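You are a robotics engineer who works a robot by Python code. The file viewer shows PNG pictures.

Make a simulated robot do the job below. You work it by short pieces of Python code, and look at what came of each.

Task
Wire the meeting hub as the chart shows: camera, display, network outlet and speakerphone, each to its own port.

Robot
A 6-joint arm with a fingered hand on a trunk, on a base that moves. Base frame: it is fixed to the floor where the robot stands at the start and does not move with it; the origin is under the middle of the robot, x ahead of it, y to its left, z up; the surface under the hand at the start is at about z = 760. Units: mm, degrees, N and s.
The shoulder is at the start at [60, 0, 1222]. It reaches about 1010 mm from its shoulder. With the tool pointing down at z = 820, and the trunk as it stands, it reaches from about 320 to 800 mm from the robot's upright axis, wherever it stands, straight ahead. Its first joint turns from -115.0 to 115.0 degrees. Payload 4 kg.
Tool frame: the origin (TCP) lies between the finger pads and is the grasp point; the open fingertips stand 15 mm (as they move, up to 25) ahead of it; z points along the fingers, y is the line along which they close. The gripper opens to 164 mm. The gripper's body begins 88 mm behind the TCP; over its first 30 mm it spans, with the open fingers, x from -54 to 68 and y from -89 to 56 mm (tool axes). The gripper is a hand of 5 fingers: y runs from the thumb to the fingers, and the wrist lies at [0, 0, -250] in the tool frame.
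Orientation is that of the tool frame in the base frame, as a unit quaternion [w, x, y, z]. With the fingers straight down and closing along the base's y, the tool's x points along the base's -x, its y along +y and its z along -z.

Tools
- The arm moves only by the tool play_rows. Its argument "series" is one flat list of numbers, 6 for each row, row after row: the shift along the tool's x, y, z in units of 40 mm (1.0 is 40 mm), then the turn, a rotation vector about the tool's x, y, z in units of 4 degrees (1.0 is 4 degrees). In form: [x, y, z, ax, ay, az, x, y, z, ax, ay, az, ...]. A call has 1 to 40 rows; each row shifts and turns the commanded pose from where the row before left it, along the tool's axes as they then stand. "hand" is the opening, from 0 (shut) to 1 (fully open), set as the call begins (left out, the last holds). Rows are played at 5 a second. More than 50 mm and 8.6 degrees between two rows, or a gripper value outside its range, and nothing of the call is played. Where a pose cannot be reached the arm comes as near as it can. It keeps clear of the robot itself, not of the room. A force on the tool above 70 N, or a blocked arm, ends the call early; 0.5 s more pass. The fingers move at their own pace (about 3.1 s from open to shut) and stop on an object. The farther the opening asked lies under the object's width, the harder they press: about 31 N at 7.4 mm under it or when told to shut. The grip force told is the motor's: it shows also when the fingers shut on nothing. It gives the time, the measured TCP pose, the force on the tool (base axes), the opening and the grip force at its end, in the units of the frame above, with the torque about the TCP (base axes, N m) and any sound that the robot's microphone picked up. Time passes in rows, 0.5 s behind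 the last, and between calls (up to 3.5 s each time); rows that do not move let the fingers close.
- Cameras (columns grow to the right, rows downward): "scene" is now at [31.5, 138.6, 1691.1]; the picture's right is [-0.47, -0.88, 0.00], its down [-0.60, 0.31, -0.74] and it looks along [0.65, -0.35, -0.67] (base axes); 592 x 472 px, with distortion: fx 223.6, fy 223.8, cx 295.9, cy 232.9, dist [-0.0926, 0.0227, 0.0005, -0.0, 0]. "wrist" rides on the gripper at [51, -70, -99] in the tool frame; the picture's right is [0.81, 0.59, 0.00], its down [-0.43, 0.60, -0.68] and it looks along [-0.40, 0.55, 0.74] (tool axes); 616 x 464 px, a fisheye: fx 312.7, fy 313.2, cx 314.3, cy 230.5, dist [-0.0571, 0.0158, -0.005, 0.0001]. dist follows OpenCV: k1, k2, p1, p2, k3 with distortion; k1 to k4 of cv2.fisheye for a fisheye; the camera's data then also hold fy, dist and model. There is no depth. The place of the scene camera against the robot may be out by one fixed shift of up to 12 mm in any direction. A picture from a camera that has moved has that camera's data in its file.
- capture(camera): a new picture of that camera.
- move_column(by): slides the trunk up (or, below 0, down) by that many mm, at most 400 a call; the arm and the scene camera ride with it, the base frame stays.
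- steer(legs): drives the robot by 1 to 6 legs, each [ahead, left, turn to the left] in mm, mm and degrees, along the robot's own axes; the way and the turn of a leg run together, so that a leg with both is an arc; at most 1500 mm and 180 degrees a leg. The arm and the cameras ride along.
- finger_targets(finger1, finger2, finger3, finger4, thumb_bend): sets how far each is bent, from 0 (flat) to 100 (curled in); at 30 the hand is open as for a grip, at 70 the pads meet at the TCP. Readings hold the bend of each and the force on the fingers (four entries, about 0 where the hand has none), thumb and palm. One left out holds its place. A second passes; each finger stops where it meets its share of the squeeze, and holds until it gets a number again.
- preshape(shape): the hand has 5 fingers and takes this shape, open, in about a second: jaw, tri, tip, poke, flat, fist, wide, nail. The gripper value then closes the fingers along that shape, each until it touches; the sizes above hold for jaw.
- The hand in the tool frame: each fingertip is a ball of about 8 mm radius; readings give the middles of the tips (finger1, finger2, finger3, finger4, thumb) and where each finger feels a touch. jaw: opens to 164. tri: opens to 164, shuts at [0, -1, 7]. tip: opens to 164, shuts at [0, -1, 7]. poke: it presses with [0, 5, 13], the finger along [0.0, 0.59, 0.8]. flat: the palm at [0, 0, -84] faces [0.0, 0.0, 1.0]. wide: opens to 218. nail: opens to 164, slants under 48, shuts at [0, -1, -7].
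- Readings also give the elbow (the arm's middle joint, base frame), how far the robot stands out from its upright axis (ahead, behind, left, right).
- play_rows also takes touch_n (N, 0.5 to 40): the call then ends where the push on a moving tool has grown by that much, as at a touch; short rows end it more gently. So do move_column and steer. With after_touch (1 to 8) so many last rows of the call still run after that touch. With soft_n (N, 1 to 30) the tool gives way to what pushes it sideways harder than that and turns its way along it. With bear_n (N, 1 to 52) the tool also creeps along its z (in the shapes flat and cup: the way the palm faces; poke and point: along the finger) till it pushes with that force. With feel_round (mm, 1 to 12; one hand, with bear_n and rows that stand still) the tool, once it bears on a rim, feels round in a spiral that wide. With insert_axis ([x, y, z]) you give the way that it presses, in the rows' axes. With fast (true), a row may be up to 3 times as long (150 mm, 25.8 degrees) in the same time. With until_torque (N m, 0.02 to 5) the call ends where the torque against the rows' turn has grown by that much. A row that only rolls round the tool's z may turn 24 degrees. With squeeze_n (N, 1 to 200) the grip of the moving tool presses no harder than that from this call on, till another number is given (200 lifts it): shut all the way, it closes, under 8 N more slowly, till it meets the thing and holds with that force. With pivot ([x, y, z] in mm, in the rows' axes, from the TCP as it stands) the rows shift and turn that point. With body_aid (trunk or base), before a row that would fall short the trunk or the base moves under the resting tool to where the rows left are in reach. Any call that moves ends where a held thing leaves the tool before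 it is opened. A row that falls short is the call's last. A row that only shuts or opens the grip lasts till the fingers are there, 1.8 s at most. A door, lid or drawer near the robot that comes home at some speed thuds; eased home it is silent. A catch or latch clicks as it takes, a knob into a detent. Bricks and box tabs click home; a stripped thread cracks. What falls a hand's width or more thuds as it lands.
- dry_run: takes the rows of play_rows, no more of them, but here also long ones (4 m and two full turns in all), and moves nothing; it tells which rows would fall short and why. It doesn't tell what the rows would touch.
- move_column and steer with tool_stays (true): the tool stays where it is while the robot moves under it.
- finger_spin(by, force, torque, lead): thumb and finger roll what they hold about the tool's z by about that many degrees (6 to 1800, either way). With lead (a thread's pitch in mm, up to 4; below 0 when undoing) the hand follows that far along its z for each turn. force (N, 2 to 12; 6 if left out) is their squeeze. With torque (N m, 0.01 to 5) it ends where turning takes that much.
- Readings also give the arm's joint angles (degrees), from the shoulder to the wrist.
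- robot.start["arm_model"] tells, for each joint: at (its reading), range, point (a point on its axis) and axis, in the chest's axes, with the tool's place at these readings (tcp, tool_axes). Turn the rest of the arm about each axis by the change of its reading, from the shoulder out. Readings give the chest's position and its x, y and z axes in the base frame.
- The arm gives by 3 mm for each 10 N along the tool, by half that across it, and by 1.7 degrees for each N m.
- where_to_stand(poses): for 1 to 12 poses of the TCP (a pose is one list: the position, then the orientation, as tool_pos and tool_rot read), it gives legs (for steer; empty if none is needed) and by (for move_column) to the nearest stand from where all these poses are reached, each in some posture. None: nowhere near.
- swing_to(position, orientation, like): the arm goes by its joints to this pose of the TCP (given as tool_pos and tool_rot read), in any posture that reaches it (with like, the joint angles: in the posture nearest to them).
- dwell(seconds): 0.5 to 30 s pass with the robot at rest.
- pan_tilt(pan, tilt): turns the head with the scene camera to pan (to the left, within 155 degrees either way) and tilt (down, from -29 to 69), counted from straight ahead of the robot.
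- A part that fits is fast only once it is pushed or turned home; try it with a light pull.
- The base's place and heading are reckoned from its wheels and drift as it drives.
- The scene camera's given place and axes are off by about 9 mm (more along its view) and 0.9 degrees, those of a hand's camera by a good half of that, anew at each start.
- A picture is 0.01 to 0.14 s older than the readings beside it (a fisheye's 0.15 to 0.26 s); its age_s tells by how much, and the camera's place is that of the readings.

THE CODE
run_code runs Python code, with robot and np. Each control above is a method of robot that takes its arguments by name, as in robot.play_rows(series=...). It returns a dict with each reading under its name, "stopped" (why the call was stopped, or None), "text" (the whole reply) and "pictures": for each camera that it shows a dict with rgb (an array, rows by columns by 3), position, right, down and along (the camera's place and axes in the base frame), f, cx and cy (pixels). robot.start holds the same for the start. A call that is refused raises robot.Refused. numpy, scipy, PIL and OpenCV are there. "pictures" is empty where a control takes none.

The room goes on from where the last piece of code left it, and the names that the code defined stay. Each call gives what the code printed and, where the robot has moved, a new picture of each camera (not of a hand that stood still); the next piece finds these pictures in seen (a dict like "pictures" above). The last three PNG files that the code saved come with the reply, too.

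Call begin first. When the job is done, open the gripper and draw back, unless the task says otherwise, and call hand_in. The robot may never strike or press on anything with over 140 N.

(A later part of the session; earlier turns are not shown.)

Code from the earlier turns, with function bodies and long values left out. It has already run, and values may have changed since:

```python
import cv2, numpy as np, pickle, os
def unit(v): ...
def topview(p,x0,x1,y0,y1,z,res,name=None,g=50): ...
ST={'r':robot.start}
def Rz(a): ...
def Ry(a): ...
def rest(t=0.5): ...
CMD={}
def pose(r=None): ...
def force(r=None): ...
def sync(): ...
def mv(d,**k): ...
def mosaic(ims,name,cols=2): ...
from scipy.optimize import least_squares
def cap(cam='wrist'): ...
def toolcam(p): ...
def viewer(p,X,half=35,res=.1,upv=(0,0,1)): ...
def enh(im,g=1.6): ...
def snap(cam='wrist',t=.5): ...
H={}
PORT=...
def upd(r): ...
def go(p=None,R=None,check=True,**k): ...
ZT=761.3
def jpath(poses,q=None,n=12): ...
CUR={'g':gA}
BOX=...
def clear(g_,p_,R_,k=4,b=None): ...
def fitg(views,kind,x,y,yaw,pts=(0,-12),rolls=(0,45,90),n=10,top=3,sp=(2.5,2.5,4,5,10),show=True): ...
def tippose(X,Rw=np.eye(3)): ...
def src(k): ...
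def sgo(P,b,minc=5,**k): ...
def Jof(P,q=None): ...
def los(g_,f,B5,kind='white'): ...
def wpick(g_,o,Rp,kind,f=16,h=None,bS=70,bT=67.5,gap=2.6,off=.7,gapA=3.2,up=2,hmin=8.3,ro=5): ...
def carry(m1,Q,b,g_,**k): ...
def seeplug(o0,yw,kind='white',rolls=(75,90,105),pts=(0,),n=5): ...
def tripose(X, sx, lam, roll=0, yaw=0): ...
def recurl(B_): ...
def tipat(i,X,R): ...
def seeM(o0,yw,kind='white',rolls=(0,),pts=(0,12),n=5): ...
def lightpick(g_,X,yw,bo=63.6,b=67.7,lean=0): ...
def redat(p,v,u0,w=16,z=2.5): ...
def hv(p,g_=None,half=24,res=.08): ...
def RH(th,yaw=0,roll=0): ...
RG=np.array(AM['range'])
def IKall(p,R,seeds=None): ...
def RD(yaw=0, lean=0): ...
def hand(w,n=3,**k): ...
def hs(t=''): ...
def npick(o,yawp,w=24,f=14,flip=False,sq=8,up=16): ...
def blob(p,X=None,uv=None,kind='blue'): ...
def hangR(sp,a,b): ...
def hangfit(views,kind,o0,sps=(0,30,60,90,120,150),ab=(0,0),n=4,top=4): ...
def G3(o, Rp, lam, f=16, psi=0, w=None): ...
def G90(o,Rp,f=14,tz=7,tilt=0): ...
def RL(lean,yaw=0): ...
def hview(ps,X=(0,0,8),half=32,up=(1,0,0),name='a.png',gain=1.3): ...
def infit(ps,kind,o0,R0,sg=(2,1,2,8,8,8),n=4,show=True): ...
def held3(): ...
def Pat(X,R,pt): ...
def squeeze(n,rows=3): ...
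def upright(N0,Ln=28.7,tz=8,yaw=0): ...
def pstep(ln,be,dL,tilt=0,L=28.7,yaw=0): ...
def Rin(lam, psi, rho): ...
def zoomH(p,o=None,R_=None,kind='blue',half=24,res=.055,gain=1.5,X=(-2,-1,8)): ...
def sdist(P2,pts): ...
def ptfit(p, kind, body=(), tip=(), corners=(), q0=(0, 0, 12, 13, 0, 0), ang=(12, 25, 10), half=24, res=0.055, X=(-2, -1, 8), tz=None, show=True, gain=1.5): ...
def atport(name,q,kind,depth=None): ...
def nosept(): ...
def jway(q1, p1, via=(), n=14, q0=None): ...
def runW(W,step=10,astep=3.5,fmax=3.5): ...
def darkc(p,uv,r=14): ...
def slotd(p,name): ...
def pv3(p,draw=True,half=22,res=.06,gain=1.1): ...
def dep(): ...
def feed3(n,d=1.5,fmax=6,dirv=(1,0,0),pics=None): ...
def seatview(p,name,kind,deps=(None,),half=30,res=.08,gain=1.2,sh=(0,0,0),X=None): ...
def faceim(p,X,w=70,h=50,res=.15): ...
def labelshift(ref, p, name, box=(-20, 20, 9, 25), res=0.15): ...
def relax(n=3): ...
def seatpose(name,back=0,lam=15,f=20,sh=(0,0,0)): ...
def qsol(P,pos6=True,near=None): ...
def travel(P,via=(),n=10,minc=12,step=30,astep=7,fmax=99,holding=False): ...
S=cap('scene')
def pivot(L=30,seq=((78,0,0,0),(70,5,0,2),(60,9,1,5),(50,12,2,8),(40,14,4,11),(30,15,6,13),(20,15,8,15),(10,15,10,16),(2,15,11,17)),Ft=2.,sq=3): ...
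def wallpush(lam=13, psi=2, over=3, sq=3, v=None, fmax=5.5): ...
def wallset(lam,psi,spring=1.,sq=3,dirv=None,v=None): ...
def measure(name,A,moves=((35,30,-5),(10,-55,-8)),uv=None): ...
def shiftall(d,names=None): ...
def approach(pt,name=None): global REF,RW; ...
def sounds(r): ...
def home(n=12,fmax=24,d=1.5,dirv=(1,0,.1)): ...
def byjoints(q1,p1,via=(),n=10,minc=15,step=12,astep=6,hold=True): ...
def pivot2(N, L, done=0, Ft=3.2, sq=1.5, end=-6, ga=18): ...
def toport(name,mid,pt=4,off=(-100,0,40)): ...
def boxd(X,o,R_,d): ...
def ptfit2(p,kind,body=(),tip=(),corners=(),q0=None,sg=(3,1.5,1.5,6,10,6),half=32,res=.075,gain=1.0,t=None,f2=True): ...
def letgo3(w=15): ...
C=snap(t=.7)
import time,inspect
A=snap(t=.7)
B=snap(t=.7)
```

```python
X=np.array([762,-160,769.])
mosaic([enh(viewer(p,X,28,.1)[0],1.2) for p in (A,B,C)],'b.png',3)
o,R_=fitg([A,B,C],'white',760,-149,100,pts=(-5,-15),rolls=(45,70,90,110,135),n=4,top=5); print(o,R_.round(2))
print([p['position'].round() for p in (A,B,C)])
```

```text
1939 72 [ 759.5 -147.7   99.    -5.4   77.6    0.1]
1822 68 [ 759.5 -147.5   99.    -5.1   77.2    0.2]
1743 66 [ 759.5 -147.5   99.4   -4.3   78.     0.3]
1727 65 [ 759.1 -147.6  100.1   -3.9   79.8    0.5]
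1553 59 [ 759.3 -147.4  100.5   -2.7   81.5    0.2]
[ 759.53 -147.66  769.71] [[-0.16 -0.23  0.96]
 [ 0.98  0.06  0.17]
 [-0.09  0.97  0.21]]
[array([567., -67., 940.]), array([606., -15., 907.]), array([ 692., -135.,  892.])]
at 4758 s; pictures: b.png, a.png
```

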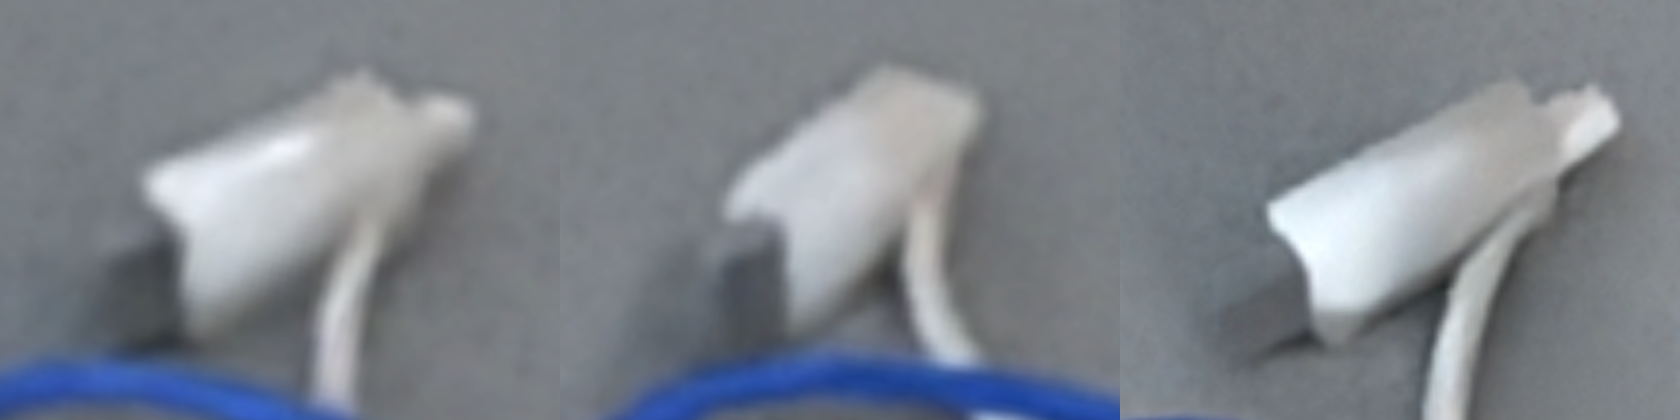

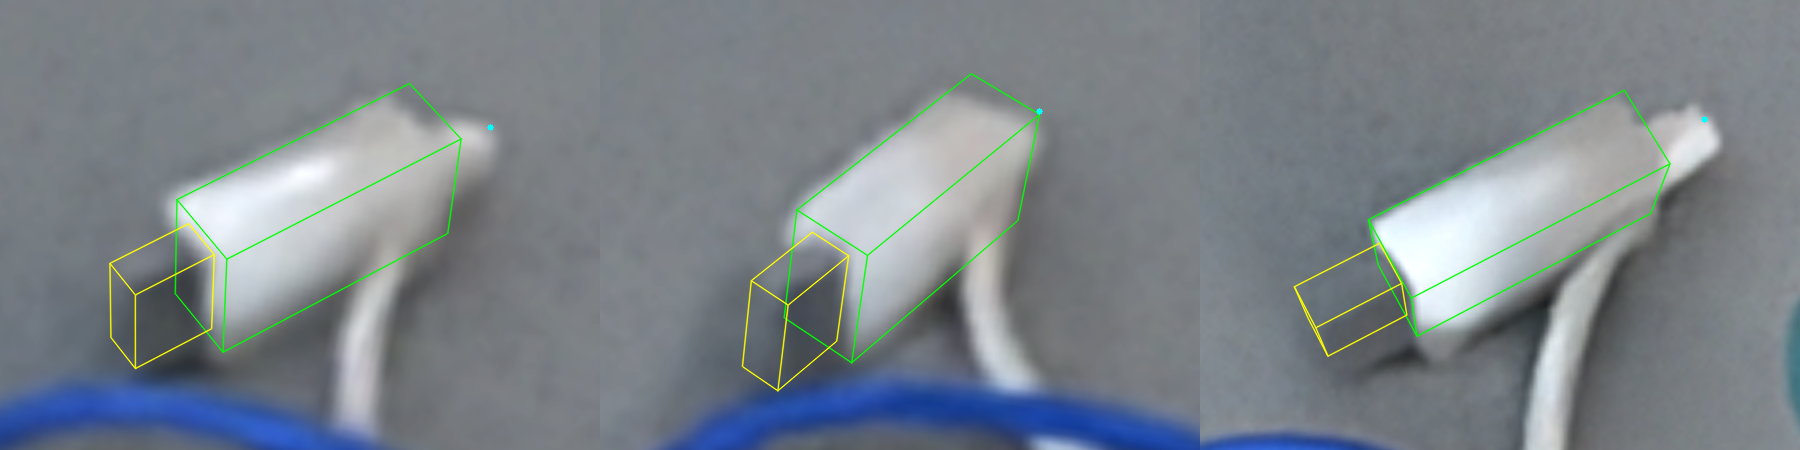

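```python
def npick2(o,yawp,h=10.3,w=17,f=17.5,sq=7,up=25,flip=False):
    R=RD(yawp-90); X=np.array([o[0],o[1],ZT])+Rz(yawp)@[-f,0,0]
    upd(robot.play_rows(series=[0.]*6,hand=w/164,squeeze_n=sq)); hand(w,5); t=np.array(ST['r']['fingertips']); m=((t[1]+t[2])/2+t[4])/2; zt=max(t[[1,2,4],2])
    P=X-R@[m[0],m[1],zt]; go(P+[0,0,32],R,show=False,step=10); e=[]
    for z in (28,24):
        mv([0,0,-4],step=2,show=False); rest(.5); e.append(pose()[0]-P-[0,0,z])
    e=np.mean(e,0); print('err',e.round(1)); mv([-.8*e[0],-.8*e[1],0],step=1,show=False)
    mv([0,0,h-24-e[2]],step=1.5,touch_n=2,show=False); rest(.5); hs('down'); a=cap()
    upd(robot.play_rows(series=[0.]*6*6,hand=0.,squeeze_n=sq)); rest(.5); sync(); hs('shut'); b=cap()
    mv([0,0,up],step=4,show=False); rest(.5); hs('up'); c=cap()
    mosaic([enh(viewer(toolcam(p),np.array([0,0,5.]),30,.12,upv=(1,0,0))[0],1.1) for p in (a,b,c)],'a.png',3)
hand(40,6); go([750,-160,812],RD(9),show=False,step=20)
npick2([759.2,-147.0],99.5,up=18); bb=[27,70,70,27,70]; H['kind']='white'
```

```text
err [ 0.2 -1.  -0.5]
down w 17.1 gF 0.0 ff [0.0, 0.0, 0.1, 0.0, 0.0, 0.0] F [-0.3  0.3  0.2] p [ 764.  -164.8  779. ] tips [[9.0, 12.8, 6.5], [-8.4, 12.8, 6.1], [-0.7, -16.1, 6.9]] None
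shut w 5.8 gF 7.3 ff [0.1, 6.1, 4.8, 0.1, 7.8, 0.1] F [0.1 0.  0. ] p [ 764.  -164.8  779.1] tips [[7.4, 8.5, 6.1], [-7.4, 9.3, 7.5], [0.4, -11.2, 7.4]] None
up w 5.8 gF 7.3 ff [0.0, 6.0, 4.8, 0.0, 7.7, 0.0] F [ 0.2  0.3 -0.2] p [ 765.1 -165.1  796.5] tips [[7.4, 8.5, 6.1], [-7.4, 9.3, 7.5], [0.4, -11.2, 7.4]] None
at 4777 s; pictures: scene, wrist, a.png
```

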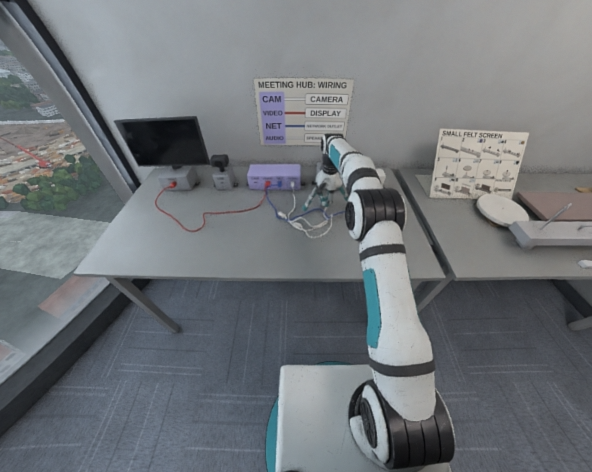

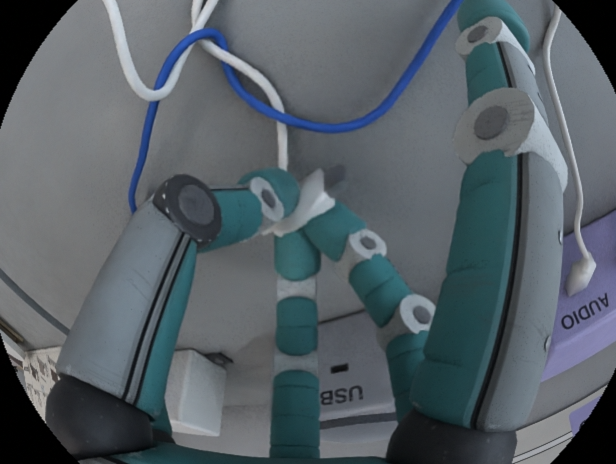

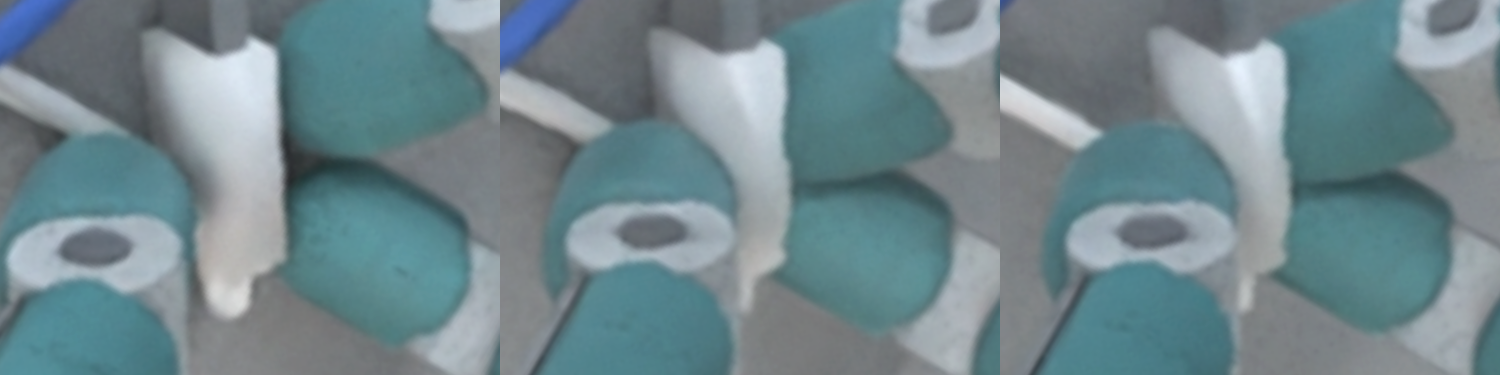

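```python
print(ST['r']['fingertips'],ST['r']['bend'],ST['r']['chest'] if 'chest' in ST['r'] else [k for k in ST['r']])
t=np.array(ST['r']['fingertips']); GC=((t[1]+t[2])/2+t[4])/2; NP=GC+[26.5,0,0]
for yaw in (0,-20,20):
  for ln in (60,70,78,86):
    P=Pat([897,-35,841],RL(ln,yaw),NP); print(yaw,ln,clear(None,*P,k=3,b=bb),[np.round(s[1]) for s in IKall(*P)][:2])
```

```text
[[97.7, -31.8, 2.2], [7.4, 8.5, 6.1], [-7.4, 9.3, 7.5], [-96.8, -30.4, 3.1], [0.4, -11.2, 7.4]] [20.0, 68.0, 68.0, 20.0, 69.0] ['stopped', 'text', 'time_s', 'tool_pos', 'tool_rot', 'ft_force', 'mean force', 'wrist_torque', 'grip_width', 'gripper_force', 'shape', 'bend', 'finger forces', 'fingertips', 'touch', 'joint angles', 'elbow', 'trunk travel left (down, up)', 'robot x, y, heading', 'stands out', 'chest position', 'chest axes', 'head pan, tilt', 'pictures']
0 60 [(10.9, 'hub', 'f2.tip'), (18.8, 'desk', 'f1.tip'), (43.8, 'wall', 'f4.tip')] [array([-16.,  48.,   0.,  68., -74.,  15.,  -8.]), array([-16.,  48.,   0.,  68., 106., -15., 172.])]
0 70 [(8.0, 'hub', 'f1.tip'), (14.0, 'desk', 'f1.tip'), (46.4, 'blueplug', 'f2.1')] [array([ -17.,   48.,    0.,   76.,   52.,  -20., -134.]), array([ -17.,   48.,    0.,   76., -128.,   20.,   46.])]
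0 78 [(2.1, 'hub', 'f1.tip'), (11.3, 'desk', 'f1.tip'), (41.0, 'blueplug', 'f2.1')] [array([ -17.,   49.,    0.,   79.,   35.,  -30., -117.]), array([ -17.,   49.,    0.,   79., -145.,   30.,   63.])]
0 86 [(0.7, 'hub', 'f1.tip'), (9.9, 'desk', 'f1.tip'), (35.4, 'blueplug', 'f2.0')] [array([ -17.,   51.,    0.,   81.,   27.,  -41., -110.]), array([ -17.,   51.,    0.,   81., -153.,   41.,   70.])]
-20 60 [(10.9, 'hub', 'f2.tip'), (18.8, 'desk', 'f1.tip'), (48.7, 'blueplug', 'f2.1')] [array([-22.,  56.,   0.,  56., -68.,  38.,  -3.]), array([-22.,  56.,   0.,  56., 112., -38., 177.])]
-20 70 [(9.3, 'hub', 'f2.2'), (14.0, 'desk', 'f1.tip'), (41.2, 'blueplug', 'f2.1')] [array([-23.,  55.,   0.,  63., -92.,  40.,  20.]), array([ -23.,   55.,    0.,   63.,   88.,  -40., -160.])]
-20 78 [(5.9, 'hub', 'f1.tip'), (11.3, 'desk', 'f1.tip'), (33.5, 'blueplug', 'f2.0')] [array([ -24.,   56.,    0.,   66., -107.,   45.,   34.]), array([ -24.,   56.,    0.,   66.,   73.,  -45., -146.])]
-20 86 [(-0.5, 'hub', 'f1.tip'), (9.9, 'desk', 'f1.tip'), (24.8, 'blueplug', 'f2.0')] [array([ -24.,   58.,    0.,   68.,   62.,  -52., -136.]), array([ -24.,   58.,    0.,   68., -118.,   52.,   44.])]
20 60 [(10.9, 'hub', 'f2.tip'), (18.8, 'desk', 'f1.tip'), (37.7, 'wall', 'f4.tip')] [array([ -10.,   48.,    0.,   70., -108.,   -9.,   13.]), array([ -10.,   48.,    0.,   70.,   72.,    9., -167.])]
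20 70 [(7.1, 'hub', 'f1.tip'), (14.0, 'desk', 'f1.tip'), (47.5, 'spk', 'cam')] [array([-10.,  47.,   0.,  77., -36., -17., -59.]), array([-10.,  47.,   0.,  77., 144.,  17., 121.])]
20 78 [(4.0, 'hub', 'f1.tip'), (11.3, 'desk', 'f1.tip'), (48.0, 'spk', 'cam')] [array([ -9.,  48.,   0.,  81., -22., -28., -72.]), array([ -9.,  48.,   0.,  81., 158.,  28., 108.])]
20 86 [(1.1, 'hub', 'f1.tip'), (9.9, 'desk', 'f1.tip'), (46.5, 'spk', 'cam')] [array([ -9.,  50.,   0.,  82., -17., -40., -78.]), array([ -9.,  50.,   0.,  82., 163.,  40., 102.])]
at 4777 s; pictures: none, as the robot has not moved
```

```python
BOX['audioplug']=([850,-31,798],[887,-13,811]); print(RG)
YW=-12
for ln in (34,50,60,70,78,86):
    P=Pat([904,-42,841],RL(ln,YW),NP); print(ln,clear(None,*P,k=3,b=bb),[(s[0],np.round(s[1]).tolist()) for s in IKall(*P)][:2])
WP=[Pat([775,-130,810],Rz(-15)@Ry(-12)@RD(45),NP),Pat([800,-90,850],RL(25,YW),NP),Pat([850,-60,875],RL(45,YW),NP),Pat([890,-42,865],RL(65,YW),NP),Pat([904,-42,850],RL(86,YW),NP)]
jpath(WP); print([clear(None,*P,k=1,b=bb)[0] for P in WP])
for P in WP[:3]:
    sgo(P,bb,step=8,astep=4,minc=5); rest(.5); hs()
    if not held3() or np.linalg.norm(force())>2.5: break
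a=snap(t=.6); mosaic([zoomH(a,half=32,res=.075,gain=1.1)[0]],'a.png',1)
```

```text
[[-112.  112.]
 [ -18.  155.]
 [   0.    0.]
 [   2.  147.]
 [-164.  164.]
 [ -81.   81.]
 [-172.  172.]]
34 [(4.3, 'hub', 'f2.tip'), (6.1, 'wall', 'f4.tip'), (18.7, 'audioplug', 'f1.2')] []
50 [(8.8, 'hub', 'f2.tip'), (17.0, 'audioplug', 'f1.2'), (25.3, 'desk', 'f1.tip')] [(45, [-18.0, 57.0, 0.0, 49.0, -41.0, 36.0, -35.0]), (25, [-18.0, 57.0, 0.0, 49.0, 139.0, -36.0, 145.0])]
60 [(10.9, 'hub', 'f2.tip'), (15.3, 'audioplug', 'f1.1'), (18.8, 'desk', 'f1.tip')] [(53, [-19.0, 53.0, 0.0, 61.0, -70.0, 28.0, -6.0]), (-2, [-19.0, 53.0, 0.0, 61.0, 110.0, -28.0, 174.0])]
70 [(7.6, 'hub', 'f1.tip'), (13.9, 'audioplug', 'f1.1'), (14.0, 'desk', 'f1.tip')] [(51, [-20.0, 52.0, 0.0, 68.0, -102.0, 30.0, 26.0]), (18, [-20.0, 52.0, 0.0, 68.0, 78.0, -30.0, -154.0])]
78 [(4.6, 'hub', 'f1.tip'), (11.3, 'desk', 'f1.tip'), (13.2, 'audioplug', 'f1.1')] [(44, [-21.0, 53.0, 0.0, 72.0, -120.0, 37.0, 43.0]), (35, [-21.0, 53.0, 0.0, 72.0, 60.0, -37.0, -137.0])]
86 [(3.2, 'hub', 'f2.1'), (9.9, 'desk', 'f1.tip'), (11.9, 'audioplug', 'f1.1')] [(35, [-21.0, 55.0, 0.0, 73.0, 49.0, -46.0, -126.0]), (33, [-21.0, 55.0, 0.0, 73.0, -131.0, 46.0, 54.0])]
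[ -7.  50.   0.  55.  -5.  64. -22.]  J7 -22.0 -6.0 min|J6| 64.0 J4max 55.0
[-13.  47.   0.  56. -12.  55. -60.]  J7 -60.0 -25.0 min|J6| 55.0 J4max 56.0
[-17.  45.   0.  62. -35.  37. -40.]  J7 -59.0 -40.0 min|J6| 37.0 J4max 62.0
[-20.  48.   0.  69. -86.  29.  10.]  J7 -36.0 10.0 min|J6| 28.0 J4max 69.0
[ -21.   54.    0.   74. -130.   45.   53.]  J7 16.0 53.0 min|J6| 29.0 J4max 74.0
[(29.2, 'desk', 'f1.tip'), (44.4, 'spk', 'f4.tip'), (45.7, 'hub', 'f2.tip'), (21.3, 'audioplug', 'f1.2'), (3.7, 'hub', 'f1.2')]
clr (23.3, 'desk', 'f1.tip')
 w 5.8 gF 7.2 ff [0.0, 6.1, 4.8, 0.1, 7.9, 0.1] F [-0.1 -0.2 -0.4] p [ 786.5 -151.6  820.6] tips [[7.4, 8.5, 6.1], [-7.4, 9.3, 7.5], [0.4, -11.2, 7.4]] None
clr (18.8, 'spk', 'f4.tip')
 w 6.3 gF 7.0 ff [0.0, 6.1, 4.8, 0.1, 7.7, 0.0] F [-0.  -0.1 -0.3] p [819.8 -93.3 867. ] tips [[7.4, 8.5, 6.1], [-7.4, 9.3, 7.5], [0.4, -11.2, 7.4]] None
clr (45.0, 'hub', 'f2.tip')
 w 6.3 gF 7.2 ff [0.0, 6.3, 4.8, 0.0, 7.7, 0.1] F [ 0.2  0.2 -0.2] p [862.  -60.8 898.4] tips [[5.8, 9.2, 6.9], [-7.4, 9.3, 7.5], [0.4, -11.2, 7.4]] None
at 4786 s; pictures: scene, wrist, a.png
```

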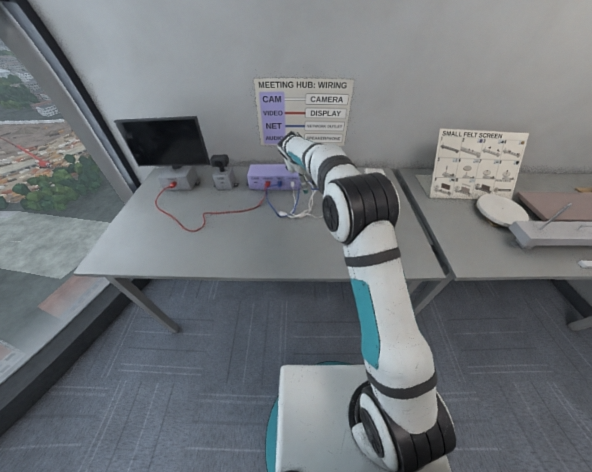

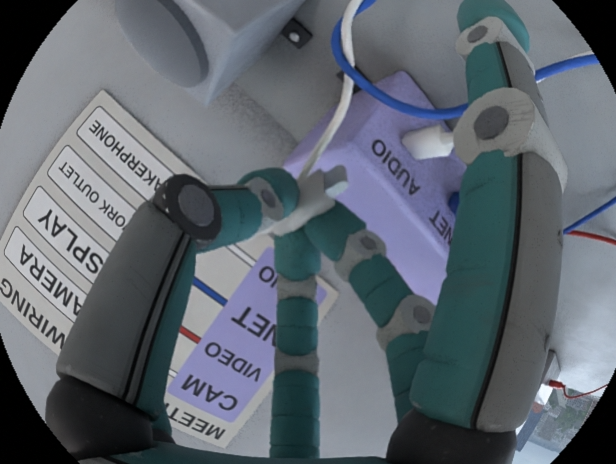

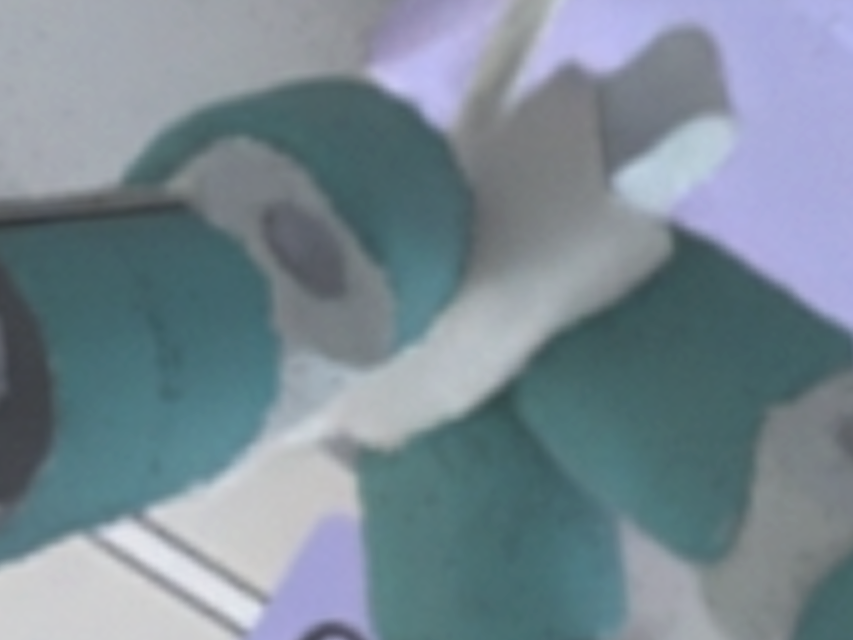

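```python
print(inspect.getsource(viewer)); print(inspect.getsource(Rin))
im,fw,bw=zoomH(a,half=32,res=.075)
def hpt(a,uv,y):
    im,fw,bw=zoomH(a,half=32,res=.075); s=least_squares(lambda q:fw(np.array([[q[0],y,q[1]]]))[0]-uv,[10,5.]); return s.x.round(1)
for uv in ((712,32),(722,116),(600,80),(612,180)): print(hpt(a,np.array(uv),-3.3))
for uv in ((575,63),(610,195),(335,420)): print(hpt(a,np.array(uv),-5.4))
S=upd(robot.capture(camera='scene'))['pictures']['scene'] if False else robot.capture(camera='scene')['pictures']['scene']
mosaic([enh(viewer(S,np.array([780,-100,800.]),200,.45)[0],1.1)],'b.png',1)
```

```text
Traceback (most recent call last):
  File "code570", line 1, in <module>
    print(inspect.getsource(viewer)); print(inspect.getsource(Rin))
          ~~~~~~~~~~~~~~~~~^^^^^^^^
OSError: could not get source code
at 4786 s; pictures: none, as the robot has not moved
```

```python
def hpt(a,uv,y):
    im,fw,bw=zoomH(a,half=32,res=.075); s=least_squares(lambda q:fw(np.array([[q[0],y,q[1]]]))[0]-uv,[10,5.]); return s.x.round(1)
for uv in ((712,32),(722,116),(600,80),(612,180)): print(hpt(a,np.array(uv),-3.3))
for uv in ((575,63),(610,195),(335,420)): print(hpt(a,np.array(uv),-5.4))
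S=seen['scene']
mosaic([enh(viewer(S,np.array([780,-100,800.]),200,.45)[0],1.1)],'b.png',1)
```

```text
[27.2 13.3]
[26.4  3.4]
[17.6 17.6]
[17.4  4.9]
[17.  18.1]
[18.4  0.1]
[-6.7 -3. ]
at 4786 s; pictures: b.png
```

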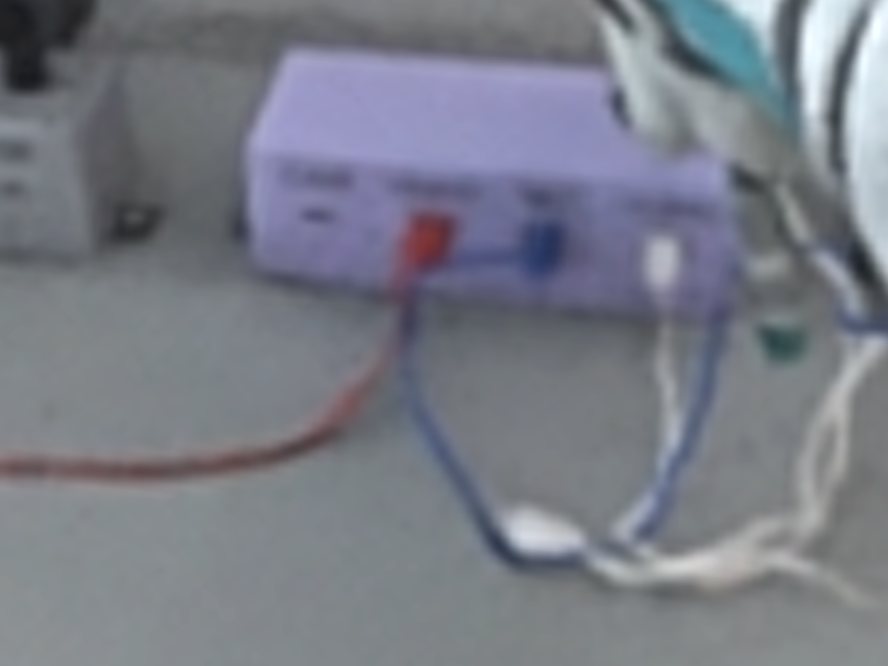

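```python
r=upd(robot.move_column(by=-75,tool_stays=True)); rest(.5); sync(); hs(); print(ST['r']['joint angles'])
def pivot3(N,Z,L,yaw,done=0,Ft=3.2,sq=1.5,end=-6,ga=18,l0=86,pre=((65,24),)):
    t=np.array(ST['r']['fingertips']); GC=((t[1]+t[2])/2+t[4])/2; NP=GC+L*np.array([np.cos(np.radians(done)),0,np.sin(np.radians(done))]); Y=Rz(yaw)
    for ln,z in (*pre,(l0,8)): sgo(Pat([N[0],N[1],Z+z],RL(ln,yaw),NP),bb,step=6,astep=3,minc=1,touch_n=3)
    rest(.5); hs('above'); a0=cap()
    mv([0,0,-14],step=1,touch_n=1.5,show=False); rest(.6); squeeze(sq); hs('down'); b0=l0-90+done; G0=CMD['p']+CMD['R']@GC; N0=G0-L*Y@np.array([-np.sin(np.radians(b0)),0,np.cos(np.radians(b0))]); print('N0',N0.round(1)); dL=1.; pics=[a0]
    if abs(N0[2]-Z)>5.5 or force()[2]<.7: print('odd contact'); return
    seq=[(l0,b,0,0) for b in np.arange(b0+5,38,7)]+[(ln,40,0,ga*f) for ln,f in ((80,.2),(70,.5),(60,.75),(50,1),(42,1),(40+end,1))]
    for ln,be,tl,g_ in seq:
        d=Y@unit(np.array([-np.tan(np.radians(be)),np.tan(np.radians(g_))/np.cos(np.radians(be)),1.])); P=Pat(N0+d*(L-dL),RL(ln,yaw),GC); c=clear(None,*P,k=1,b=bb)[0]
        if c[0]<-1.5: print('close',c); break
        go(*P,step=1.5,astep=2,show=False); rest(.5); F=force()
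        print(ln,round(be),'dL',round(dL,1),'F',F.round(1),ST['r']['finger forces'][:5],ST['r']['grip_width'],c); pics.append(cap()); dL+=np.clip(((Ft if be<39 else 2.2)-F[2])*.35,-.7,.8)+.15
        if ST['r']['finger forces'][4]<.6 or np.linalg.norm(F)>8: print('lost/force'); break
    hview(pics[-12:],X=(5,0,14),half=30,name='b.png',gain=1.1)
    mv([0,0,1.5],step=1,show=False); squeeze(7,4); mv([-3,0,20],step=4,show=False); a=snap(t=.8); hs(); print(ST['r'].get('touch')); mosaic([zoomH(a,half=32,res=.075,gain=1.1)[0]],'a.png',1); return a
t=np.array(ST['r']['fingertips']); GC=((t[1]+t[2])/2+t[4])/2; NP=GC+[27,0,1]
jpath([Pat([904,-42,865],RL(65,YW),NP),Pat([904,-42,845],RL(86,YW),NP),Pat([887,-35,862],RL(86,YW),GC),Pat([887,-35,862],RL(34,YW),GC)])
print(clear(None,*Pat([887,-33,861],RL(34,YW),GC),b=bb))
```

```text
w 5.4 gF 7.0 ff [0.0, 5.9, 4.8, 0.1, 7.8, 0.0] F [ 0.6 -0.1 -0.5] p [862.1 -60.8 898. ] tips [[5.8, 9.2, 6.9], [-7.4, 9.3, 7.5], [0.4, -11.2, 7.4]] None
[-17.0, 42.0, 0.0, 56.9, -29.1, 43.7, -46.8]
[-20.  46.   0.  61. -70.  30.  -8.]  J7 -45.0 -8.0 min|J6| 30.0 J4max 61.0
[ -21.   48.    0.   74. -126.   42.   46.]  J7 -2.0 46.0 min|J6| 30.0 J4max 74.0
[ -22.   47.    0.   78. -127.   44.   49.]  J7 47.0 49.0 min|J6| 42.0 J4max 78.0
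[-17.  68.   0.  12. -17.  71. -59.]  J7 -59.0 43.0 min|J6| 30.0 J4max 78.0
[(9.7, 'hub', 'f2.tip'), (36.2, 'audioplug', 'f1.tip'), (43.6, 'desk', 'f1.tip'), (45.0, 'wall', 'f4.tip')]
at 4788 s; pictures: scene, wrist
```

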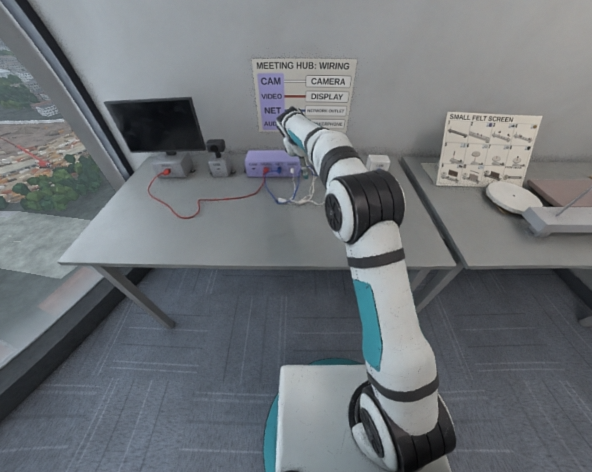

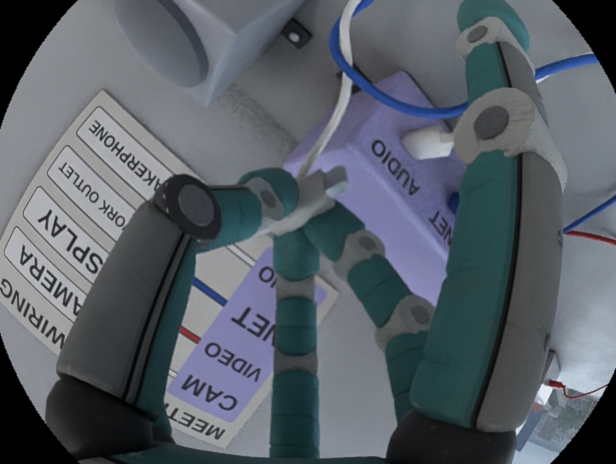

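```python
a=pivot3([903,-41],841,27,YW,done=3)
```

```text
clr (12.6, 'hub', 'f1.tip')
clr (3.5, 'hub', 'f1.2')
above w 6.0 gF 7.4 ff [0.0, 6.7, 5.0, 0.0, 7.9, 0.0] F [ 0.  -0.2 -0. ] p [896.9 -39.4 876.9] tips [[5.8, 9.2, 6.9], [-6.9, 9.3, 6.9], [0.4, -11.2, 7.4]] None
t 4796.2 pos [895.9 -39.3 867.6] dcmd [0. 0. 0.] [0. 0. 0.] F [-0.8 -0.4  1.9] w 5.6 J [ -21   48    0   75 -127   42   48] STOP: stopped in row 11: the force on the tool changed by as much as was asked; the commanded pose now lies on the row's line, as far along as the tool got []
down w 5.3 gF 1.3 ff [3.1, 3.5, 0.0, 0.0, 3.6, 0.0] F [-0.1  0.   2.4] p [896.6 -39.1 868.6] tips [[6.2, 9.8, 6.9], [-7.6, 9.6, 6.6], [0.7, -12.1, 6.9]] None
N0 [902.4 -41.6 840.3]
86 4 dL 1.0 F [ 1.2 -0.4  3.8] [4.1, 3.3, 2.6, 0.0, 3.4] 5.3 (3.7, 'hub', 'f2.2')
86 11 dL 0.9 F [ 1.  -0.5  3.8] [3.5, 3.3, 0.1, 0.0, 3.3] 5.3 (4.2, 'hub', 'f2.2')
86 18 dL 0.9 F [ 1.2 -0.7  4.9] [4.6, 3.3, 2.6, 0.1, 3.4] 5.3 (4.9, 'hub', 'f2.2')
86 25 dL 0.4 F [ 1.9 -0.5  5.4] [4.5, 3.3, 2.5, 0.0, 3.4] 5.3 (5.8, 'hub', 'f2.2')
86 32 dL -0.1 F [ 1.8 -1.   6. ] [5.0, 3.1, 2.6, 0.0, 3.5] 5.3 (5.4, 'desk', 'f1.tip')
80 40 dL -0.7 F [ 2.  -1.6  6.7] [4.2, 2.8, 2.3, 0.1, 3.4] 5.3 (4.9, 'desk', 'f1.tip')
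70 40 dL -1.2 F [ 1.7 -1.2  5.2] [1.4, 2.3, 2.6, 0.0, 4.1] 5.4 (8.1, 'hub', 'f2.tip')
60 40 dL -1.8 F [ 0.3 -1.4  3.7] [0.0, 1.8, 2.9, 0.0, 4.6] 5.4 (8.7, 'hub', 'f2.tip')
50 40 dL -2.2 F [-0.3 -0.9  3.5] [0.0, 2.0, 2.6, 0.0, 4.1] 5.3 (9.0, 'hub', 'f2.tip')
42 40 dL -2.5 F [-0.8 -0.6  2.3] [0.1, 2.0, 2.2, 0.0, 2.7] 5.3 (9.9, 'hub', 'f2.tip')
34 40 dL -2.3 F [-0.2 -0.   1.5] [0.0, 1.5, 2.2, 0.0, 2.3] 5.1 (10.4, 'hub', 'f2.tip')
 w 4.4 gF 4.7 ff [0.1, 2.1, 3.1, 0.0, 4.0, 0.1] F [-0.2 -0.1 -0.2] p [876.9 -27.5 888.5] tips [[4.5, 7.4, 5.9], [-7.8, 9.9, 7.5], [-0.7, -10.7, 7.0]] None
[None, [-0.1, 4.9, 9.3], [-5.0, 5.4, 5.7], None, [-1.8, -3.9, 8.0]]
at 4823 s; pictures: scene, wrist, b.png, a.png
```

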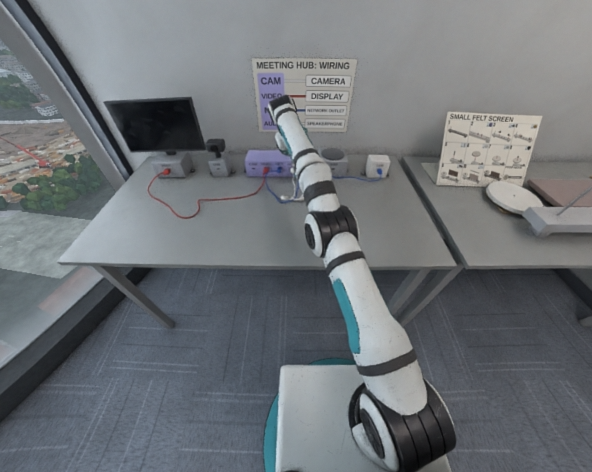

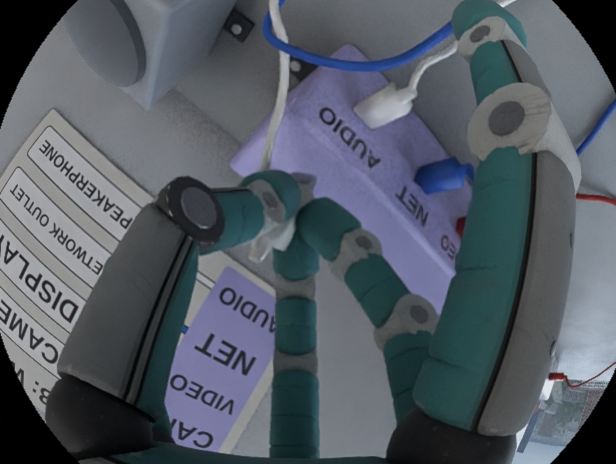

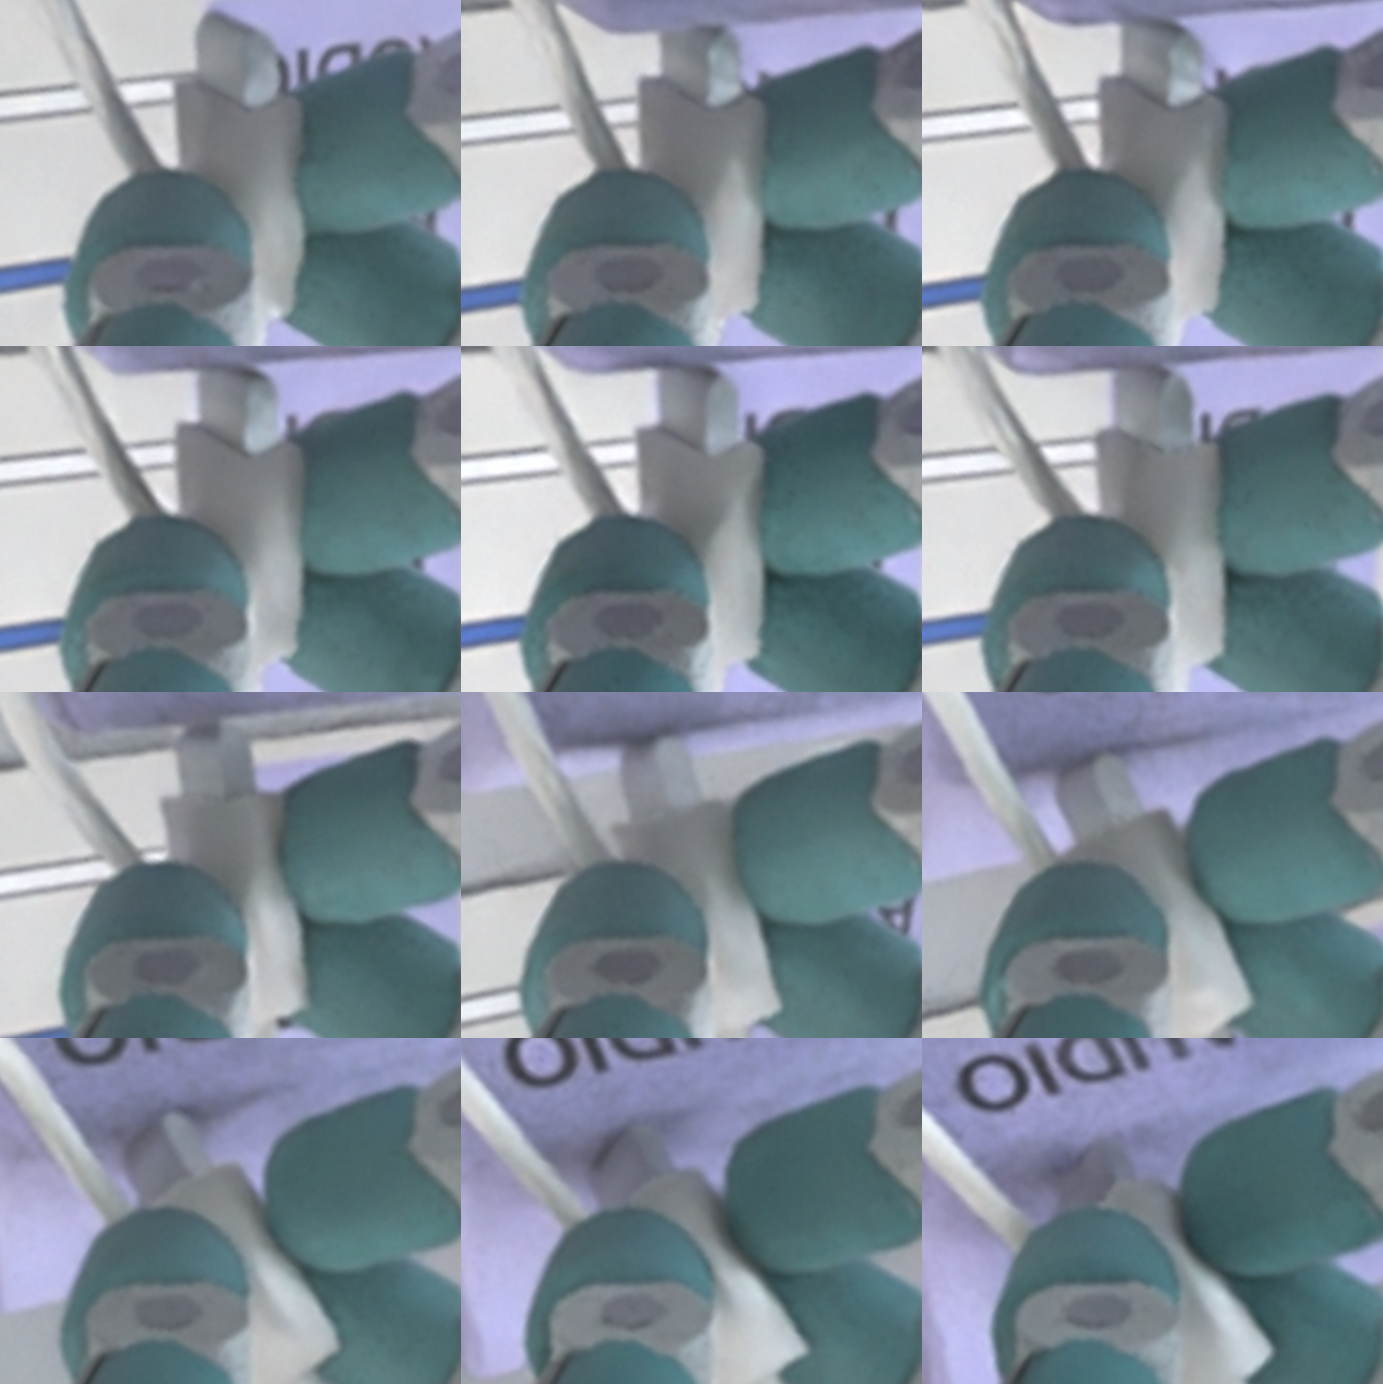

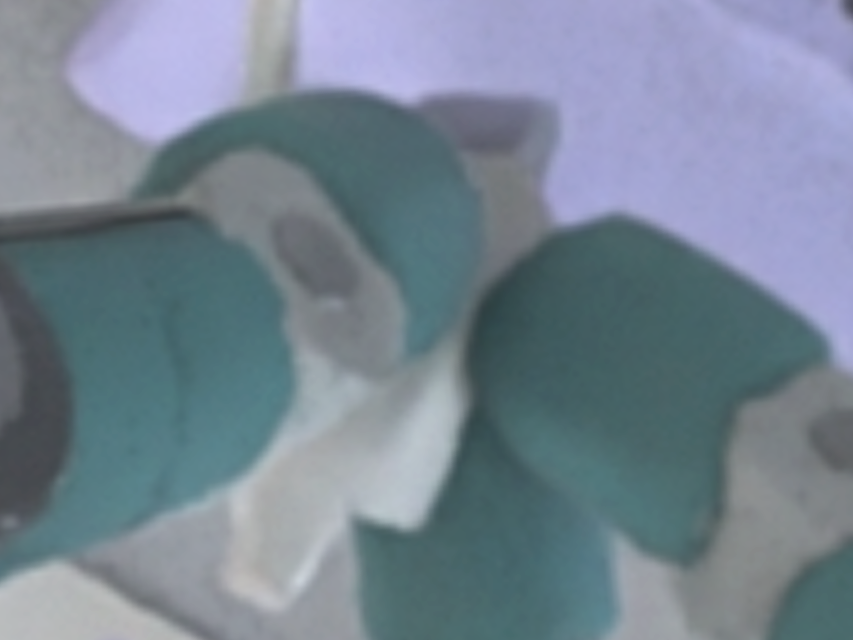

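```python
squeeze(9,4); a=snap(t=.6); hs()
ptfit2(a,'white',body=[(545,210),(540,175),(462,420),(440,478),(412,530),(365,519)],tip=[(435,97),(500,96),(550,103),(555,135)],q0=(-5.5,0,12,10,6,21))
mosaic([zoomH(a,half=32,res=.075,gain=1.1)[0]],'b.png',1)
```

```text
w 4.8 gF 5.9 ff [0.1, 2.5, 3.8, 0.0, 5.0, 0.0] F [-0.3  0.1 -0.2] p [876.9 -27.5 888.4] tips [[5.2, 5.8, 6.1], [-7.8, 9.9, 7.5], [-0.7, -10.7, 7.0]] None
q [-5.4 -0.9 16.5 12.  27.  28.2] sd [0.5 0.3 0.5 1.8 1.6 3.4] res [-0.1  1.3 -1.2  0.  -0.1  0.2 -0.8  0.6  0.6 -0.6 -1.  -0.1  0.  -0.6  3.   0.3  2.1  1.2] tip [ 6.  -1.  29.1]
at 4824 s; pictures: scene, wrist, a.png, b.png
```

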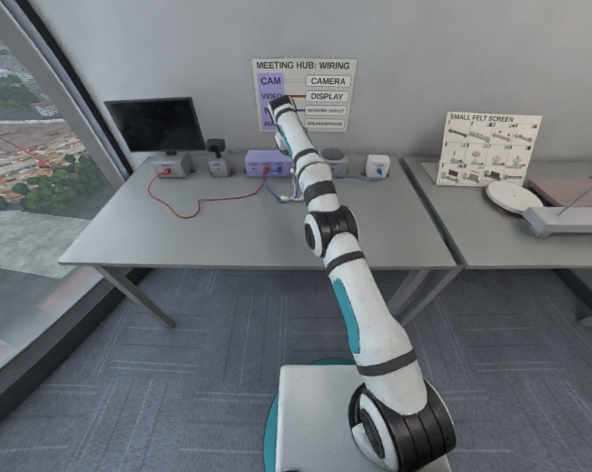

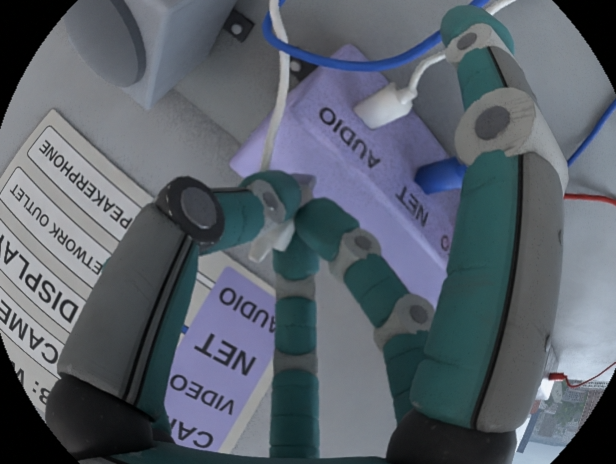

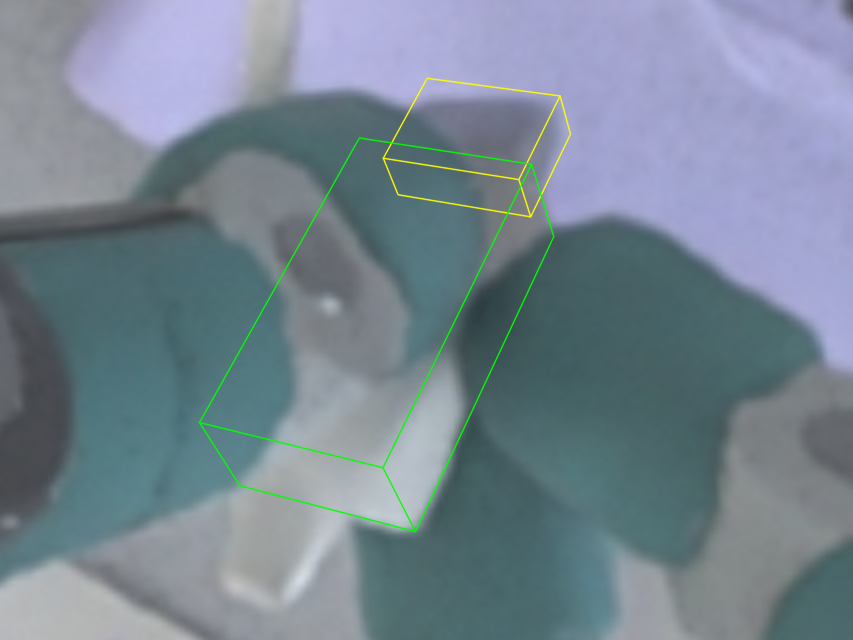

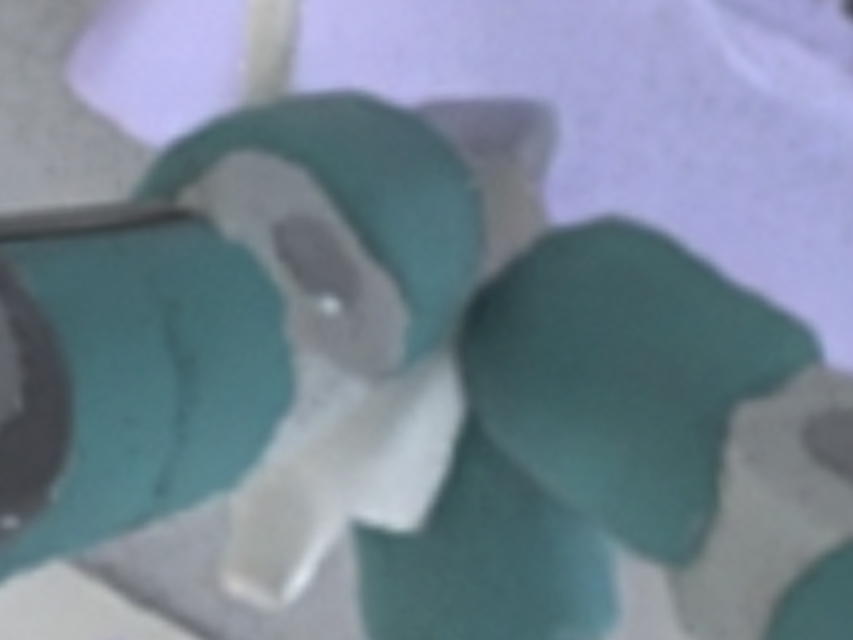

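```python
squeeze(14,4); a=snap(t=.6); hs(); mosaic([zoomH(a,H['o'],H['R'],'white',half=32,res=.075,gain=1.1)[0]],'a.png',1)
print(list(PORT)); 
nm=[k for k in PORT if k.startswith('sp')][0]; PORT[nm]=PORT[nm]+[4.5,3,0]; BOX['spk']=([886.5,-248,761.3],[978,-150,850]); CUR['port']=nm
for pt in (0,7,14):
    P=tippose(PORT[nm]+[8,0,0],Ry(pt)); print(pt,P[1].round(2).tolist(),clear(None,*P,k=4,b=bb),[(s[0],s[1].tolist()) for s in IKall(*P,seeds=([0,40,0,80,100,44,37],[0,40,0,80,-80,-44,-143],[-20,40,0,80,50,-36,120],[0,40,0,80,-100,44,-37]))])
print(ST['r']['joint angles'])
```

```text
w 4.2 gF 10.2 ff [0.0, 4.2, 5.9, 0.0, 8.3, 0.0] F [-0.2 -0.  -0.5] p [876.9 -27.5 888.4] tips [[4.0, 6.4, 4.8], [-7.1, 10.6, 7.3], [0.6, -8.6, 7.0]] None
['CAM', 'VIDEO', 'NET', 'AUDIO', 'camera', 'display', 'speaker', 'lan']
0 [[0.49, 0.05, 0.87], [-0.74, -0.5, 0.44], [0.46, -0.86, -0.21]] [(2.6, 'desk', 'f3.0'), (3.0, 'spk', 'f2.tip'), (82.4, 'lan', 'f1.1'), (83.7, 'wall', 'f1.tip')] [(39, [9.0, 45.0, 0.0, 85.0, 121.0, 42.0, 14.0]), (6, [9.0, 45.0, 0.0, 85.0, -59.0, -42.0, -166.0])]
7 [[0.54, -0.06, 0.84], [-0.74, -0.5, 0.44], [0.4, -0.86, -0.31]] [(3.1, 'spk', 'f2.tip'), (14.7, 'desk', 'f3.1'), (75.7, 'wall', 'f1.tip'), (81.5, 'lan', 'f1.1')] [(44, [9.0, 43.0, 0.0, 83.0, 109.0, 37.0, 29.0]), (21, [9.0, 43.0, 0.0, 83.0, -71.0, -37.0, -151.0])]
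14 [[0.59, -0.16, 0.79], [-0.74, -0.5, 0.44], [0.33, -0.85, -0.41]] [(3.0, 'spk', 'f2.tip'), (24.1, 'desk', 'f3.1'), (68.0, 'wall', 'f1.tip'), (81.0, 'lan', 'f1.1')] [(47, [9.0, 43.0, 0.0, 79.0, 93.0, 34.0, 47.0]), (39, [9.0, 43.0, 0.0, 79.0, -87.0, -34.0, -133.0])]
[-18.0, 66.4, 0.0, 11.0, -17.4, 72.2, -59.3]
at 4826 s; pictures: scene, wrist, a.png
```

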